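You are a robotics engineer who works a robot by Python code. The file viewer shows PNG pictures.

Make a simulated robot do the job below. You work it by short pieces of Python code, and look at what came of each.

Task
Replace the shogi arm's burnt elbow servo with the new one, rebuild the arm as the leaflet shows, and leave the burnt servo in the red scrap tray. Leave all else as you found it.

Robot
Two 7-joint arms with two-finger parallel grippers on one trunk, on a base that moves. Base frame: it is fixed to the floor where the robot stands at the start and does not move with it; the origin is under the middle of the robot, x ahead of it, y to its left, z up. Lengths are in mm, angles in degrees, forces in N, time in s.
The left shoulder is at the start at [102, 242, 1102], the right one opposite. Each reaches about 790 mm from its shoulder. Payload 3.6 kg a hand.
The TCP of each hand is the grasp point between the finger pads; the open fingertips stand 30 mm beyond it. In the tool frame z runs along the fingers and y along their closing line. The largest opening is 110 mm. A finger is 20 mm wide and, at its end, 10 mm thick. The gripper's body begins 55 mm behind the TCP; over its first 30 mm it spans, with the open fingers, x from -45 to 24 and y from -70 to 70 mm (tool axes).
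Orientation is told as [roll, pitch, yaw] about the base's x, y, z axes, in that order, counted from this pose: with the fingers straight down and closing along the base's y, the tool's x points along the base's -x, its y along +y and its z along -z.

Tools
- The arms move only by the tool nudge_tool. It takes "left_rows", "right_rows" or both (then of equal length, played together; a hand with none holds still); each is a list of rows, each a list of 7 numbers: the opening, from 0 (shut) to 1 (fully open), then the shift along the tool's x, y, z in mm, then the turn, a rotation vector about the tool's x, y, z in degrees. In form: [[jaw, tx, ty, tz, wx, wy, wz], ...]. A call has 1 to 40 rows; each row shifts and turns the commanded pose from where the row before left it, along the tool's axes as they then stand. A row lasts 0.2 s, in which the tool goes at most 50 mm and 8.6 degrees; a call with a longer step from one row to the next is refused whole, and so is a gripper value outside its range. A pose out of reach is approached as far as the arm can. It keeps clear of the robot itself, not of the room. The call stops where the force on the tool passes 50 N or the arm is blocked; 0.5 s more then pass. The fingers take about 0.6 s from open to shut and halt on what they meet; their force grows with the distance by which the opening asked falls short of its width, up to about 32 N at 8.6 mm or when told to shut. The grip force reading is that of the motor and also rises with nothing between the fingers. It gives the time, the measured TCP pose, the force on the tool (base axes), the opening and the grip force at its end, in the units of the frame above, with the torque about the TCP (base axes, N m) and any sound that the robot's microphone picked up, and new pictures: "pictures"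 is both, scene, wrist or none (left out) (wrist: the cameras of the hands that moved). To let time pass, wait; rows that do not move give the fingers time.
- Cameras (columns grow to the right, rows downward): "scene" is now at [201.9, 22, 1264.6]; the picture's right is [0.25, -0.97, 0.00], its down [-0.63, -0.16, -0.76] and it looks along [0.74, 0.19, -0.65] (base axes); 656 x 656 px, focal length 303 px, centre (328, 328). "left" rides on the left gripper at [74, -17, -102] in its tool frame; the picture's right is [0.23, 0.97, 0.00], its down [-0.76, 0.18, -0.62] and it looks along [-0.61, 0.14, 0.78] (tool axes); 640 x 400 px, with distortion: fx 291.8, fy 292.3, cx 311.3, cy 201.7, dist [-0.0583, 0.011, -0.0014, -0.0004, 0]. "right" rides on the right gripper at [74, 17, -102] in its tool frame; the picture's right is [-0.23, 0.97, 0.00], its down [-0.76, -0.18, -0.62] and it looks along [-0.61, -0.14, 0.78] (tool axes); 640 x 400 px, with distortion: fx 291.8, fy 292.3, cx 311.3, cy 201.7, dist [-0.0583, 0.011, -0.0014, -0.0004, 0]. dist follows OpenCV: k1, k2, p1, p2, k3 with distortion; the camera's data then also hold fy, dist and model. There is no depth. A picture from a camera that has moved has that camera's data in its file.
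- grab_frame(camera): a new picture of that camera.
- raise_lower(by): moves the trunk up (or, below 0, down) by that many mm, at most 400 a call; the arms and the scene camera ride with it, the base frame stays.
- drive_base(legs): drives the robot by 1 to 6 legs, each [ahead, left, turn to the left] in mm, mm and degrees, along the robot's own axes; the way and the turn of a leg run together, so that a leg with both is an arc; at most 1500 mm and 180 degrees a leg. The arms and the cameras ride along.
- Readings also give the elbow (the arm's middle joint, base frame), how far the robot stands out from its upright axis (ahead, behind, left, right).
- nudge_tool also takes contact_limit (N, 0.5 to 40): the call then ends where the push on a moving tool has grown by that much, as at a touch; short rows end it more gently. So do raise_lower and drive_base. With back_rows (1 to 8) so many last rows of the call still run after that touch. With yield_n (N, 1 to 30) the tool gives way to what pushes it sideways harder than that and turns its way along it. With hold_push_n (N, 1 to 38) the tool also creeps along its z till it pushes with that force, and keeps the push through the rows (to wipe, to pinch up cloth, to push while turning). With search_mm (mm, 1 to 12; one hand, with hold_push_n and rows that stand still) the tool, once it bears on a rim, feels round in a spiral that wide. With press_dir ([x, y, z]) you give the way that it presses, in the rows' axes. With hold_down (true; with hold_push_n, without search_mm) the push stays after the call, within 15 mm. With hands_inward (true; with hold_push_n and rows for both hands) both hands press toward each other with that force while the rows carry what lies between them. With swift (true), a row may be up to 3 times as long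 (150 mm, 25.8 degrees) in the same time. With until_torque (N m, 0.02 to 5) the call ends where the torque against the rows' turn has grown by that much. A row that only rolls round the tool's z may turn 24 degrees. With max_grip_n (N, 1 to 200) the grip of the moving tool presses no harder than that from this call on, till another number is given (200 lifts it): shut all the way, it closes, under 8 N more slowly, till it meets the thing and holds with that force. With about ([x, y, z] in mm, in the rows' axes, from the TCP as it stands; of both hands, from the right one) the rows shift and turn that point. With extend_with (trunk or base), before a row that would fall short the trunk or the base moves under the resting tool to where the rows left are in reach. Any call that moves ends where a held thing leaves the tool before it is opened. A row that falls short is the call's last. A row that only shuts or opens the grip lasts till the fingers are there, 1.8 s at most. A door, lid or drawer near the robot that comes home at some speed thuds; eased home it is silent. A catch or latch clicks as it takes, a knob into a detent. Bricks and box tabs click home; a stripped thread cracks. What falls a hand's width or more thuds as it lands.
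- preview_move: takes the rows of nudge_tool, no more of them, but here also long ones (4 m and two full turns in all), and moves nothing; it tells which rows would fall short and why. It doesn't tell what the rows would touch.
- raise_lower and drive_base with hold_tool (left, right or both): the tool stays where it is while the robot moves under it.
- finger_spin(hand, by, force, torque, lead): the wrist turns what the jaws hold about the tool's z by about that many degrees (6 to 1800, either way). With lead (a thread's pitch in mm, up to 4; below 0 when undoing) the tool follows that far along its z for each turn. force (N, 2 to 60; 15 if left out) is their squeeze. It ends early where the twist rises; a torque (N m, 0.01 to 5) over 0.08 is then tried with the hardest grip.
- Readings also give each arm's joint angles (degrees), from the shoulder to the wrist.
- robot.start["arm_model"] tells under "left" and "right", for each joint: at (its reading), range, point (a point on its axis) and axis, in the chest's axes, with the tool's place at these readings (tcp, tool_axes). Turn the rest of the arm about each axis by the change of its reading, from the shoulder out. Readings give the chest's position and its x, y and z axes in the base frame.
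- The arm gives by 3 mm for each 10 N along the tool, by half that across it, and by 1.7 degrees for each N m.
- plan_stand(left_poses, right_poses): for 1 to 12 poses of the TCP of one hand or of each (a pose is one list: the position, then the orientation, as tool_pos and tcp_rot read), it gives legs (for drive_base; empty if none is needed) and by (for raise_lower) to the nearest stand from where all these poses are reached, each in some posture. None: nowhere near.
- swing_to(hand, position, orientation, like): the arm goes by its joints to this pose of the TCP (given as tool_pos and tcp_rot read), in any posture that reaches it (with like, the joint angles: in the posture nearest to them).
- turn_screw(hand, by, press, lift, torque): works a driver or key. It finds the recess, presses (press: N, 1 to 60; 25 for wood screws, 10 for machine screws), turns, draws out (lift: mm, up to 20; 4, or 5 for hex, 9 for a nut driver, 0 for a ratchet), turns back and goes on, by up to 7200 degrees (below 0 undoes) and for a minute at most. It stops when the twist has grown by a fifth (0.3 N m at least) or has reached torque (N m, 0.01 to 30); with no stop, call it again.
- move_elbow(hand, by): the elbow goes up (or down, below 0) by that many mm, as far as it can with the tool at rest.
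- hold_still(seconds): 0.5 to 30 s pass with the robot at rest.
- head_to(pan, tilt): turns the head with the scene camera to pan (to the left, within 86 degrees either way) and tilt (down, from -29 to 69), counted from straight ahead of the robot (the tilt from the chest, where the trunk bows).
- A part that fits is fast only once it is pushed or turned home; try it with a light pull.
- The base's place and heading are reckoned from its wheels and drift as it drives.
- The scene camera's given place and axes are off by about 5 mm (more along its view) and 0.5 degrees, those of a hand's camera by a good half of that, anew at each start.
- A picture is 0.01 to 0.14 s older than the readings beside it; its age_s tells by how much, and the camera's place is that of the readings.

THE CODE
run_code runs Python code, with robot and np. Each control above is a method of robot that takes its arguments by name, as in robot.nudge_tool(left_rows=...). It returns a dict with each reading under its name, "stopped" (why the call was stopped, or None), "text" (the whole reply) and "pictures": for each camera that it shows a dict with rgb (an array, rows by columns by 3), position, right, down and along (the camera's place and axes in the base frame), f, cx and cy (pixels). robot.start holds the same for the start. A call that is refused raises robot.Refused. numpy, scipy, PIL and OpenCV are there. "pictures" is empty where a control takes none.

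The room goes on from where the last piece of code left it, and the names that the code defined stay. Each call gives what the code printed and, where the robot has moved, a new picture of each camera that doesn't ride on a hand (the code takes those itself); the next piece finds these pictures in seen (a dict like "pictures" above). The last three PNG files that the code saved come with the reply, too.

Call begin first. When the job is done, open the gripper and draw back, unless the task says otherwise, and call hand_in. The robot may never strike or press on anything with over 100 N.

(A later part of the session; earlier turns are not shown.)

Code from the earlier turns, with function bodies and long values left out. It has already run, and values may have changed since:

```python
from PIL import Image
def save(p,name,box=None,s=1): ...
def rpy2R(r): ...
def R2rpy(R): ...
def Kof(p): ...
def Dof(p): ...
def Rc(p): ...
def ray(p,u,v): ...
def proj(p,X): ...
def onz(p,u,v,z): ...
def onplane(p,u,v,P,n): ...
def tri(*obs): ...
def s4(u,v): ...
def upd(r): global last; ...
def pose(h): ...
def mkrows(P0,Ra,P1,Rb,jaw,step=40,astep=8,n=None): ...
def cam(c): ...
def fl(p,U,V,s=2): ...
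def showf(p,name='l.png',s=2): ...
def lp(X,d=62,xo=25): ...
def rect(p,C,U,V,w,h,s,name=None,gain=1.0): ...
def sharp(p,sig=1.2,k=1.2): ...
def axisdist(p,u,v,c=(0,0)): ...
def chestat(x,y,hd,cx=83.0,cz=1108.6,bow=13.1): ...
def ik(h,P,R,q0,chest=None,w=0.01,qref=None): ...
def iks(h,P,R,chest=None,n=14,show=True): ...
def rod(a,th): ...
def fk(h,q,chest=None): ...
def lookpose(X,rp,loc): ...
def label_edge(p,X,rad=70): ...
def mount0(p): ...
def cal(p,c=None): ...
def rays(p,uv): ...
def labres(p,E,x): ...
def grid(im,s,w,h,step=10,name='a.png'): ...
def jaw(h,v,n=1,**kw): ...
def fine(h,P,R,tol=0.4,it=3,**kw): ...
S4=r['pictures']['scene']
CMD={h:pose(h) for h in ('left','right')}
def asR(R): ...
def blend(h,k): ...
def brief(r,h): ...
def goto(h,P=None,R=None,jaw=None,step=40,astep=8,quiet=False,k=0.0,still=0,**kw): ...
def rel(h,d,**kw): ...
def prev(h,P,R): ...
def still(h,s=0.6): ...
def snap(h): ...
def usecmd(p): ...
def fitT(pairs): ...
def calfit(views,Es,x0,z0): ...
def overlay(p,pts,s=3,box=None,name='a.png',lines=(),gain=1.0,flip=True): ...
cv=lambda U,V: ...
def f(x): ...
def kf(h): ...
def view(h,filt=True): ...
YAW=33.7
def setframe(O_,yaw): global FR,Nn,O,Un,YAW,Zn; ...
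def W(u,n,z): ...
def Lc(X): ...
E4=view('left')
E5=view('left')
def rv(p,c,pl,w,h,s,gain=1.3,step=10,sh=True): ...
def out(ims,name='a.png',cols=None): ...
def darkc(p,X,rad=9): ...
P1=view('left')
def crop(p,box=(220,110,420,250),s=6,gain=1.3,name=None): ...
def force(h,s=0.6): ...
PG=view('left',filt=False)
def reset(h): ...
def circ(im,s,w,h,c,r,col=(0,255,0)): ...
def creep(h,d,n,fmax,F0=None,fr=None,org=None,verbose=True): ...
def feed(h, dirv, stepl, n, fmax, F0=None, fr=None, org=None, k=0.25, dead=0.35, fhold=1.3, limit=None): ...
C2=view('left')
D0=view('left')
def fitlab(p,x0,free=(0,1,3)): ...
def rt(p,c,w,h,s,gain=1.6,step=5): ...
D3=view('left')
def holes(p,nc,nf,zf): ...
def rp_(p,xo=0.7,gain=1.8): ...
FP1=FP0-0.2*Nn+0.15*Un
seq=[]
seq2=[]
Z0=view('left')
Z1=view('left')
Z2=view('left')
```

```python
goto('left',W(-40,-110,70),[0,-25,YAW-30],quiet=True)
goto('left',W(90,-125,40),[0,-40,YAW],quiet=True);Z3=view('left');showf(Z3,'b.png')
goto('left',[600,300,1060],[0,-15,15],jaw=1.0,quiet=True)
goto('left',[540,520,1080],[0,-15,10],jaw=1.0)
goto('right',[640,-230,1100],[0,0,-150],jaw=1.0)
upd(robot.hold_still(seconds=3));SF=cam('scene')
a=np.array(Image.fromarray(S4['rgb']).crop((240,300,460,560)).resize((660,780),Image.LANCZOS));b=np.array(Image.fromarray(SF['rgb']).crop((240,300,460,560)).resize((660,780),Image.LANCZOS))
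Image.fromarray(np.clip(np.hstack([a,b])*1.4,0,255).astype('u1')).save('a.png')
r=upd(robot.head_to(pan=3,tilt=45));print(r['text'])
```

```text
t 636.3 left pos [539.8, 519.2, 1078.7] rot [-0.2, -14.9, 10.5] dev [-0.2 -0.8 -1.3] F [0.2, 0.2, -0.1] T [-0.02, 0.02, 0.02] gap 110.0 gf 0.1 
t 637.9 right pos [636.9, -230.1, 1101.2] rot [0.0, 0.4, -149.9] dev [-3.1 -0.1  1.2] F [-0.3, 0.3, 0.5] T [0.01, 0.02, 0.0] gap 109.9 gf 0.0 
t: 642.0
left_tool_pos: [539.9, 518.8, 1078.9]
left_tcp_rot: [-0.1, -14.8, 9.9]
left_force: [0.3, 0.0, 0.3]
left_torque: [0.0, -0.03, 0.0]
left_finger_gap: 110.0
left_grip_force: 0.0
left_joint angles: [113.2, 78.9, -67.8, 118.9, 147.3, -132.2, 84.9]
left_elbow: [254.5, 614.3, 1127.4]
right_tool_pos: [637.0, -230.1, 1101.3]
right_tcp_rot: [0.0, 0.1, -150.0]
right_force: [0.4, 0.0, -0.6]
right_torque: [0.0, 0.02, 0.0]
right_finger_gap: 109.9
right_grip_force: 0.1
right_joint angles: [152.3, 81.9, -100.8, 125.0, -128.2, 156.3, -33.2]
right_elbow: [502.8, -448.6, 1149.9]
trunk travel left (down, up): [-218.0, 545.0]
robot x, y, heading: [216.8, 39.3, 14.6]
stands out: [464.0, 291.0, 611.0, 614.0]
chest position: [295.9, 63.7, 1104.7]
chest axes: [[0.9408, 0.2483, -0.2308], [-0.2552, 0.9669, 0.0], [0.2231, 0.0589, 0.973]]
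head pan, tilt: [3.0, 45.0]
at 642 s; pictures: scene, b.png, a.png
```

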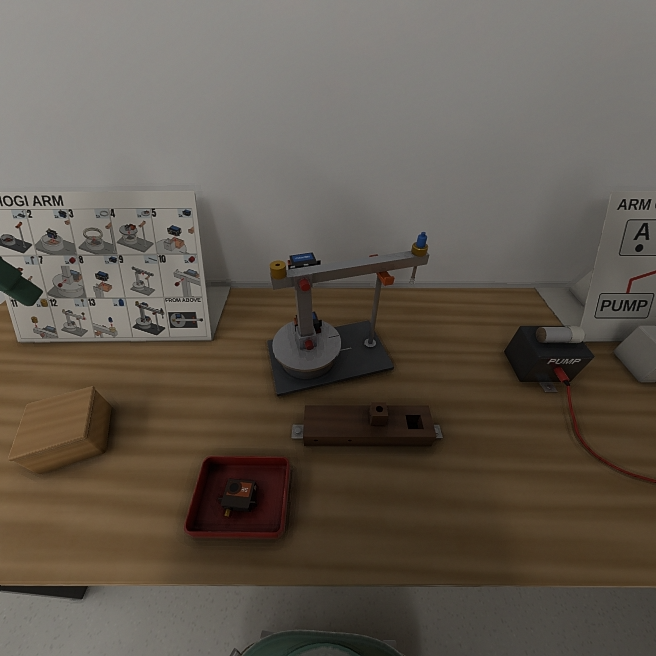

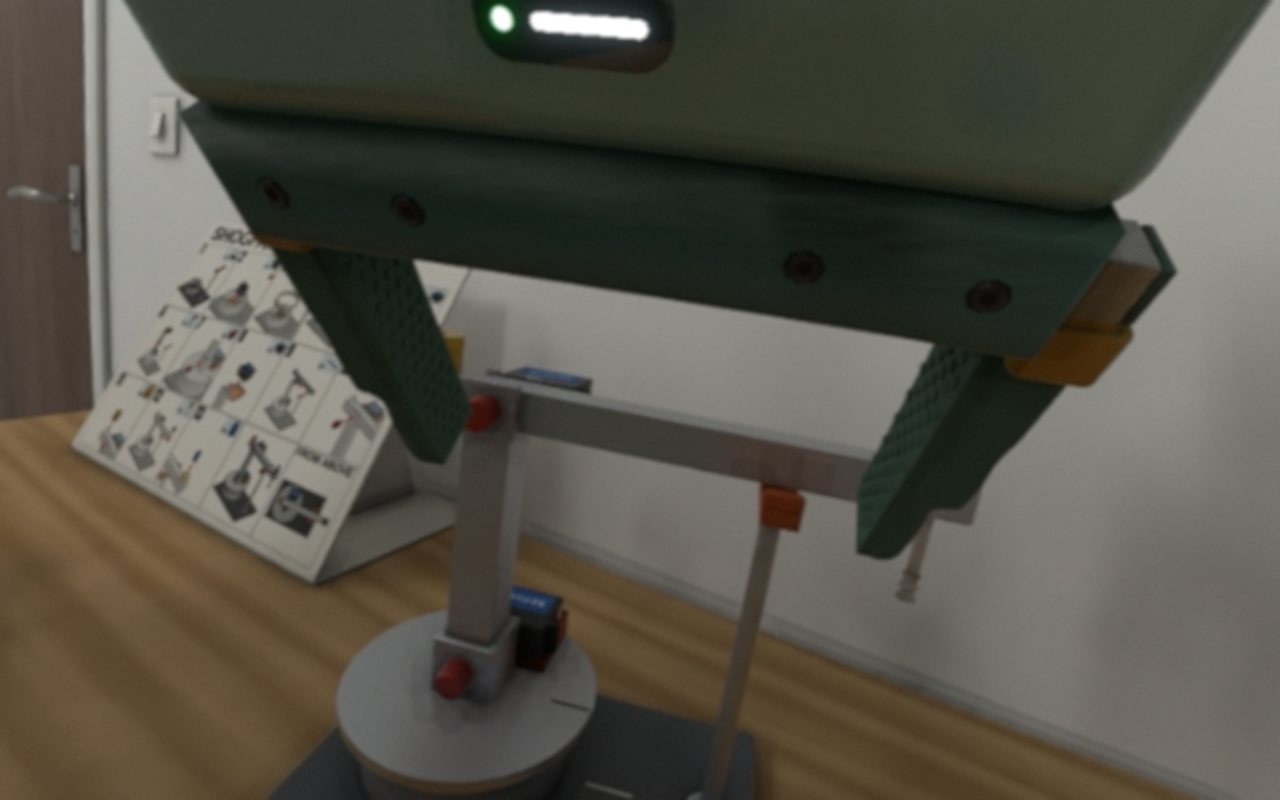

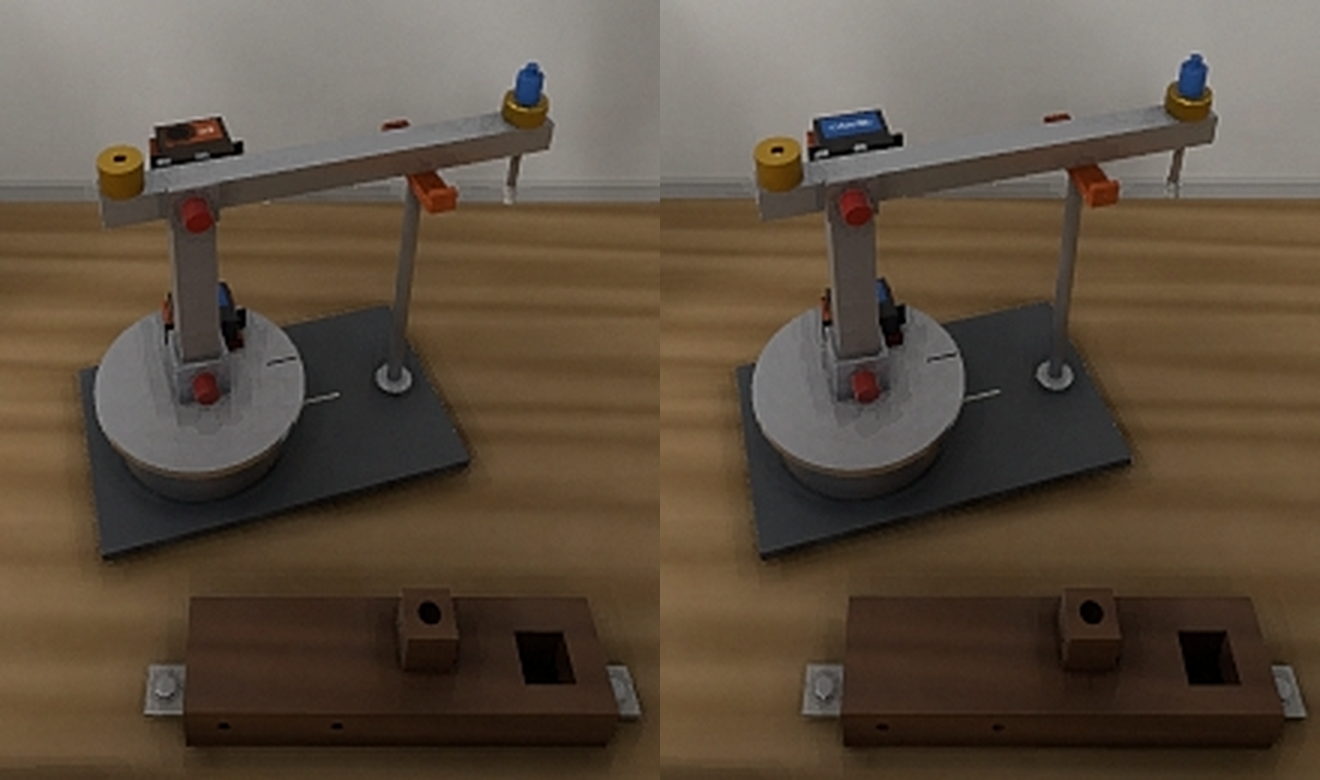

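Request:
hand_in()

```text
Handed in.
```

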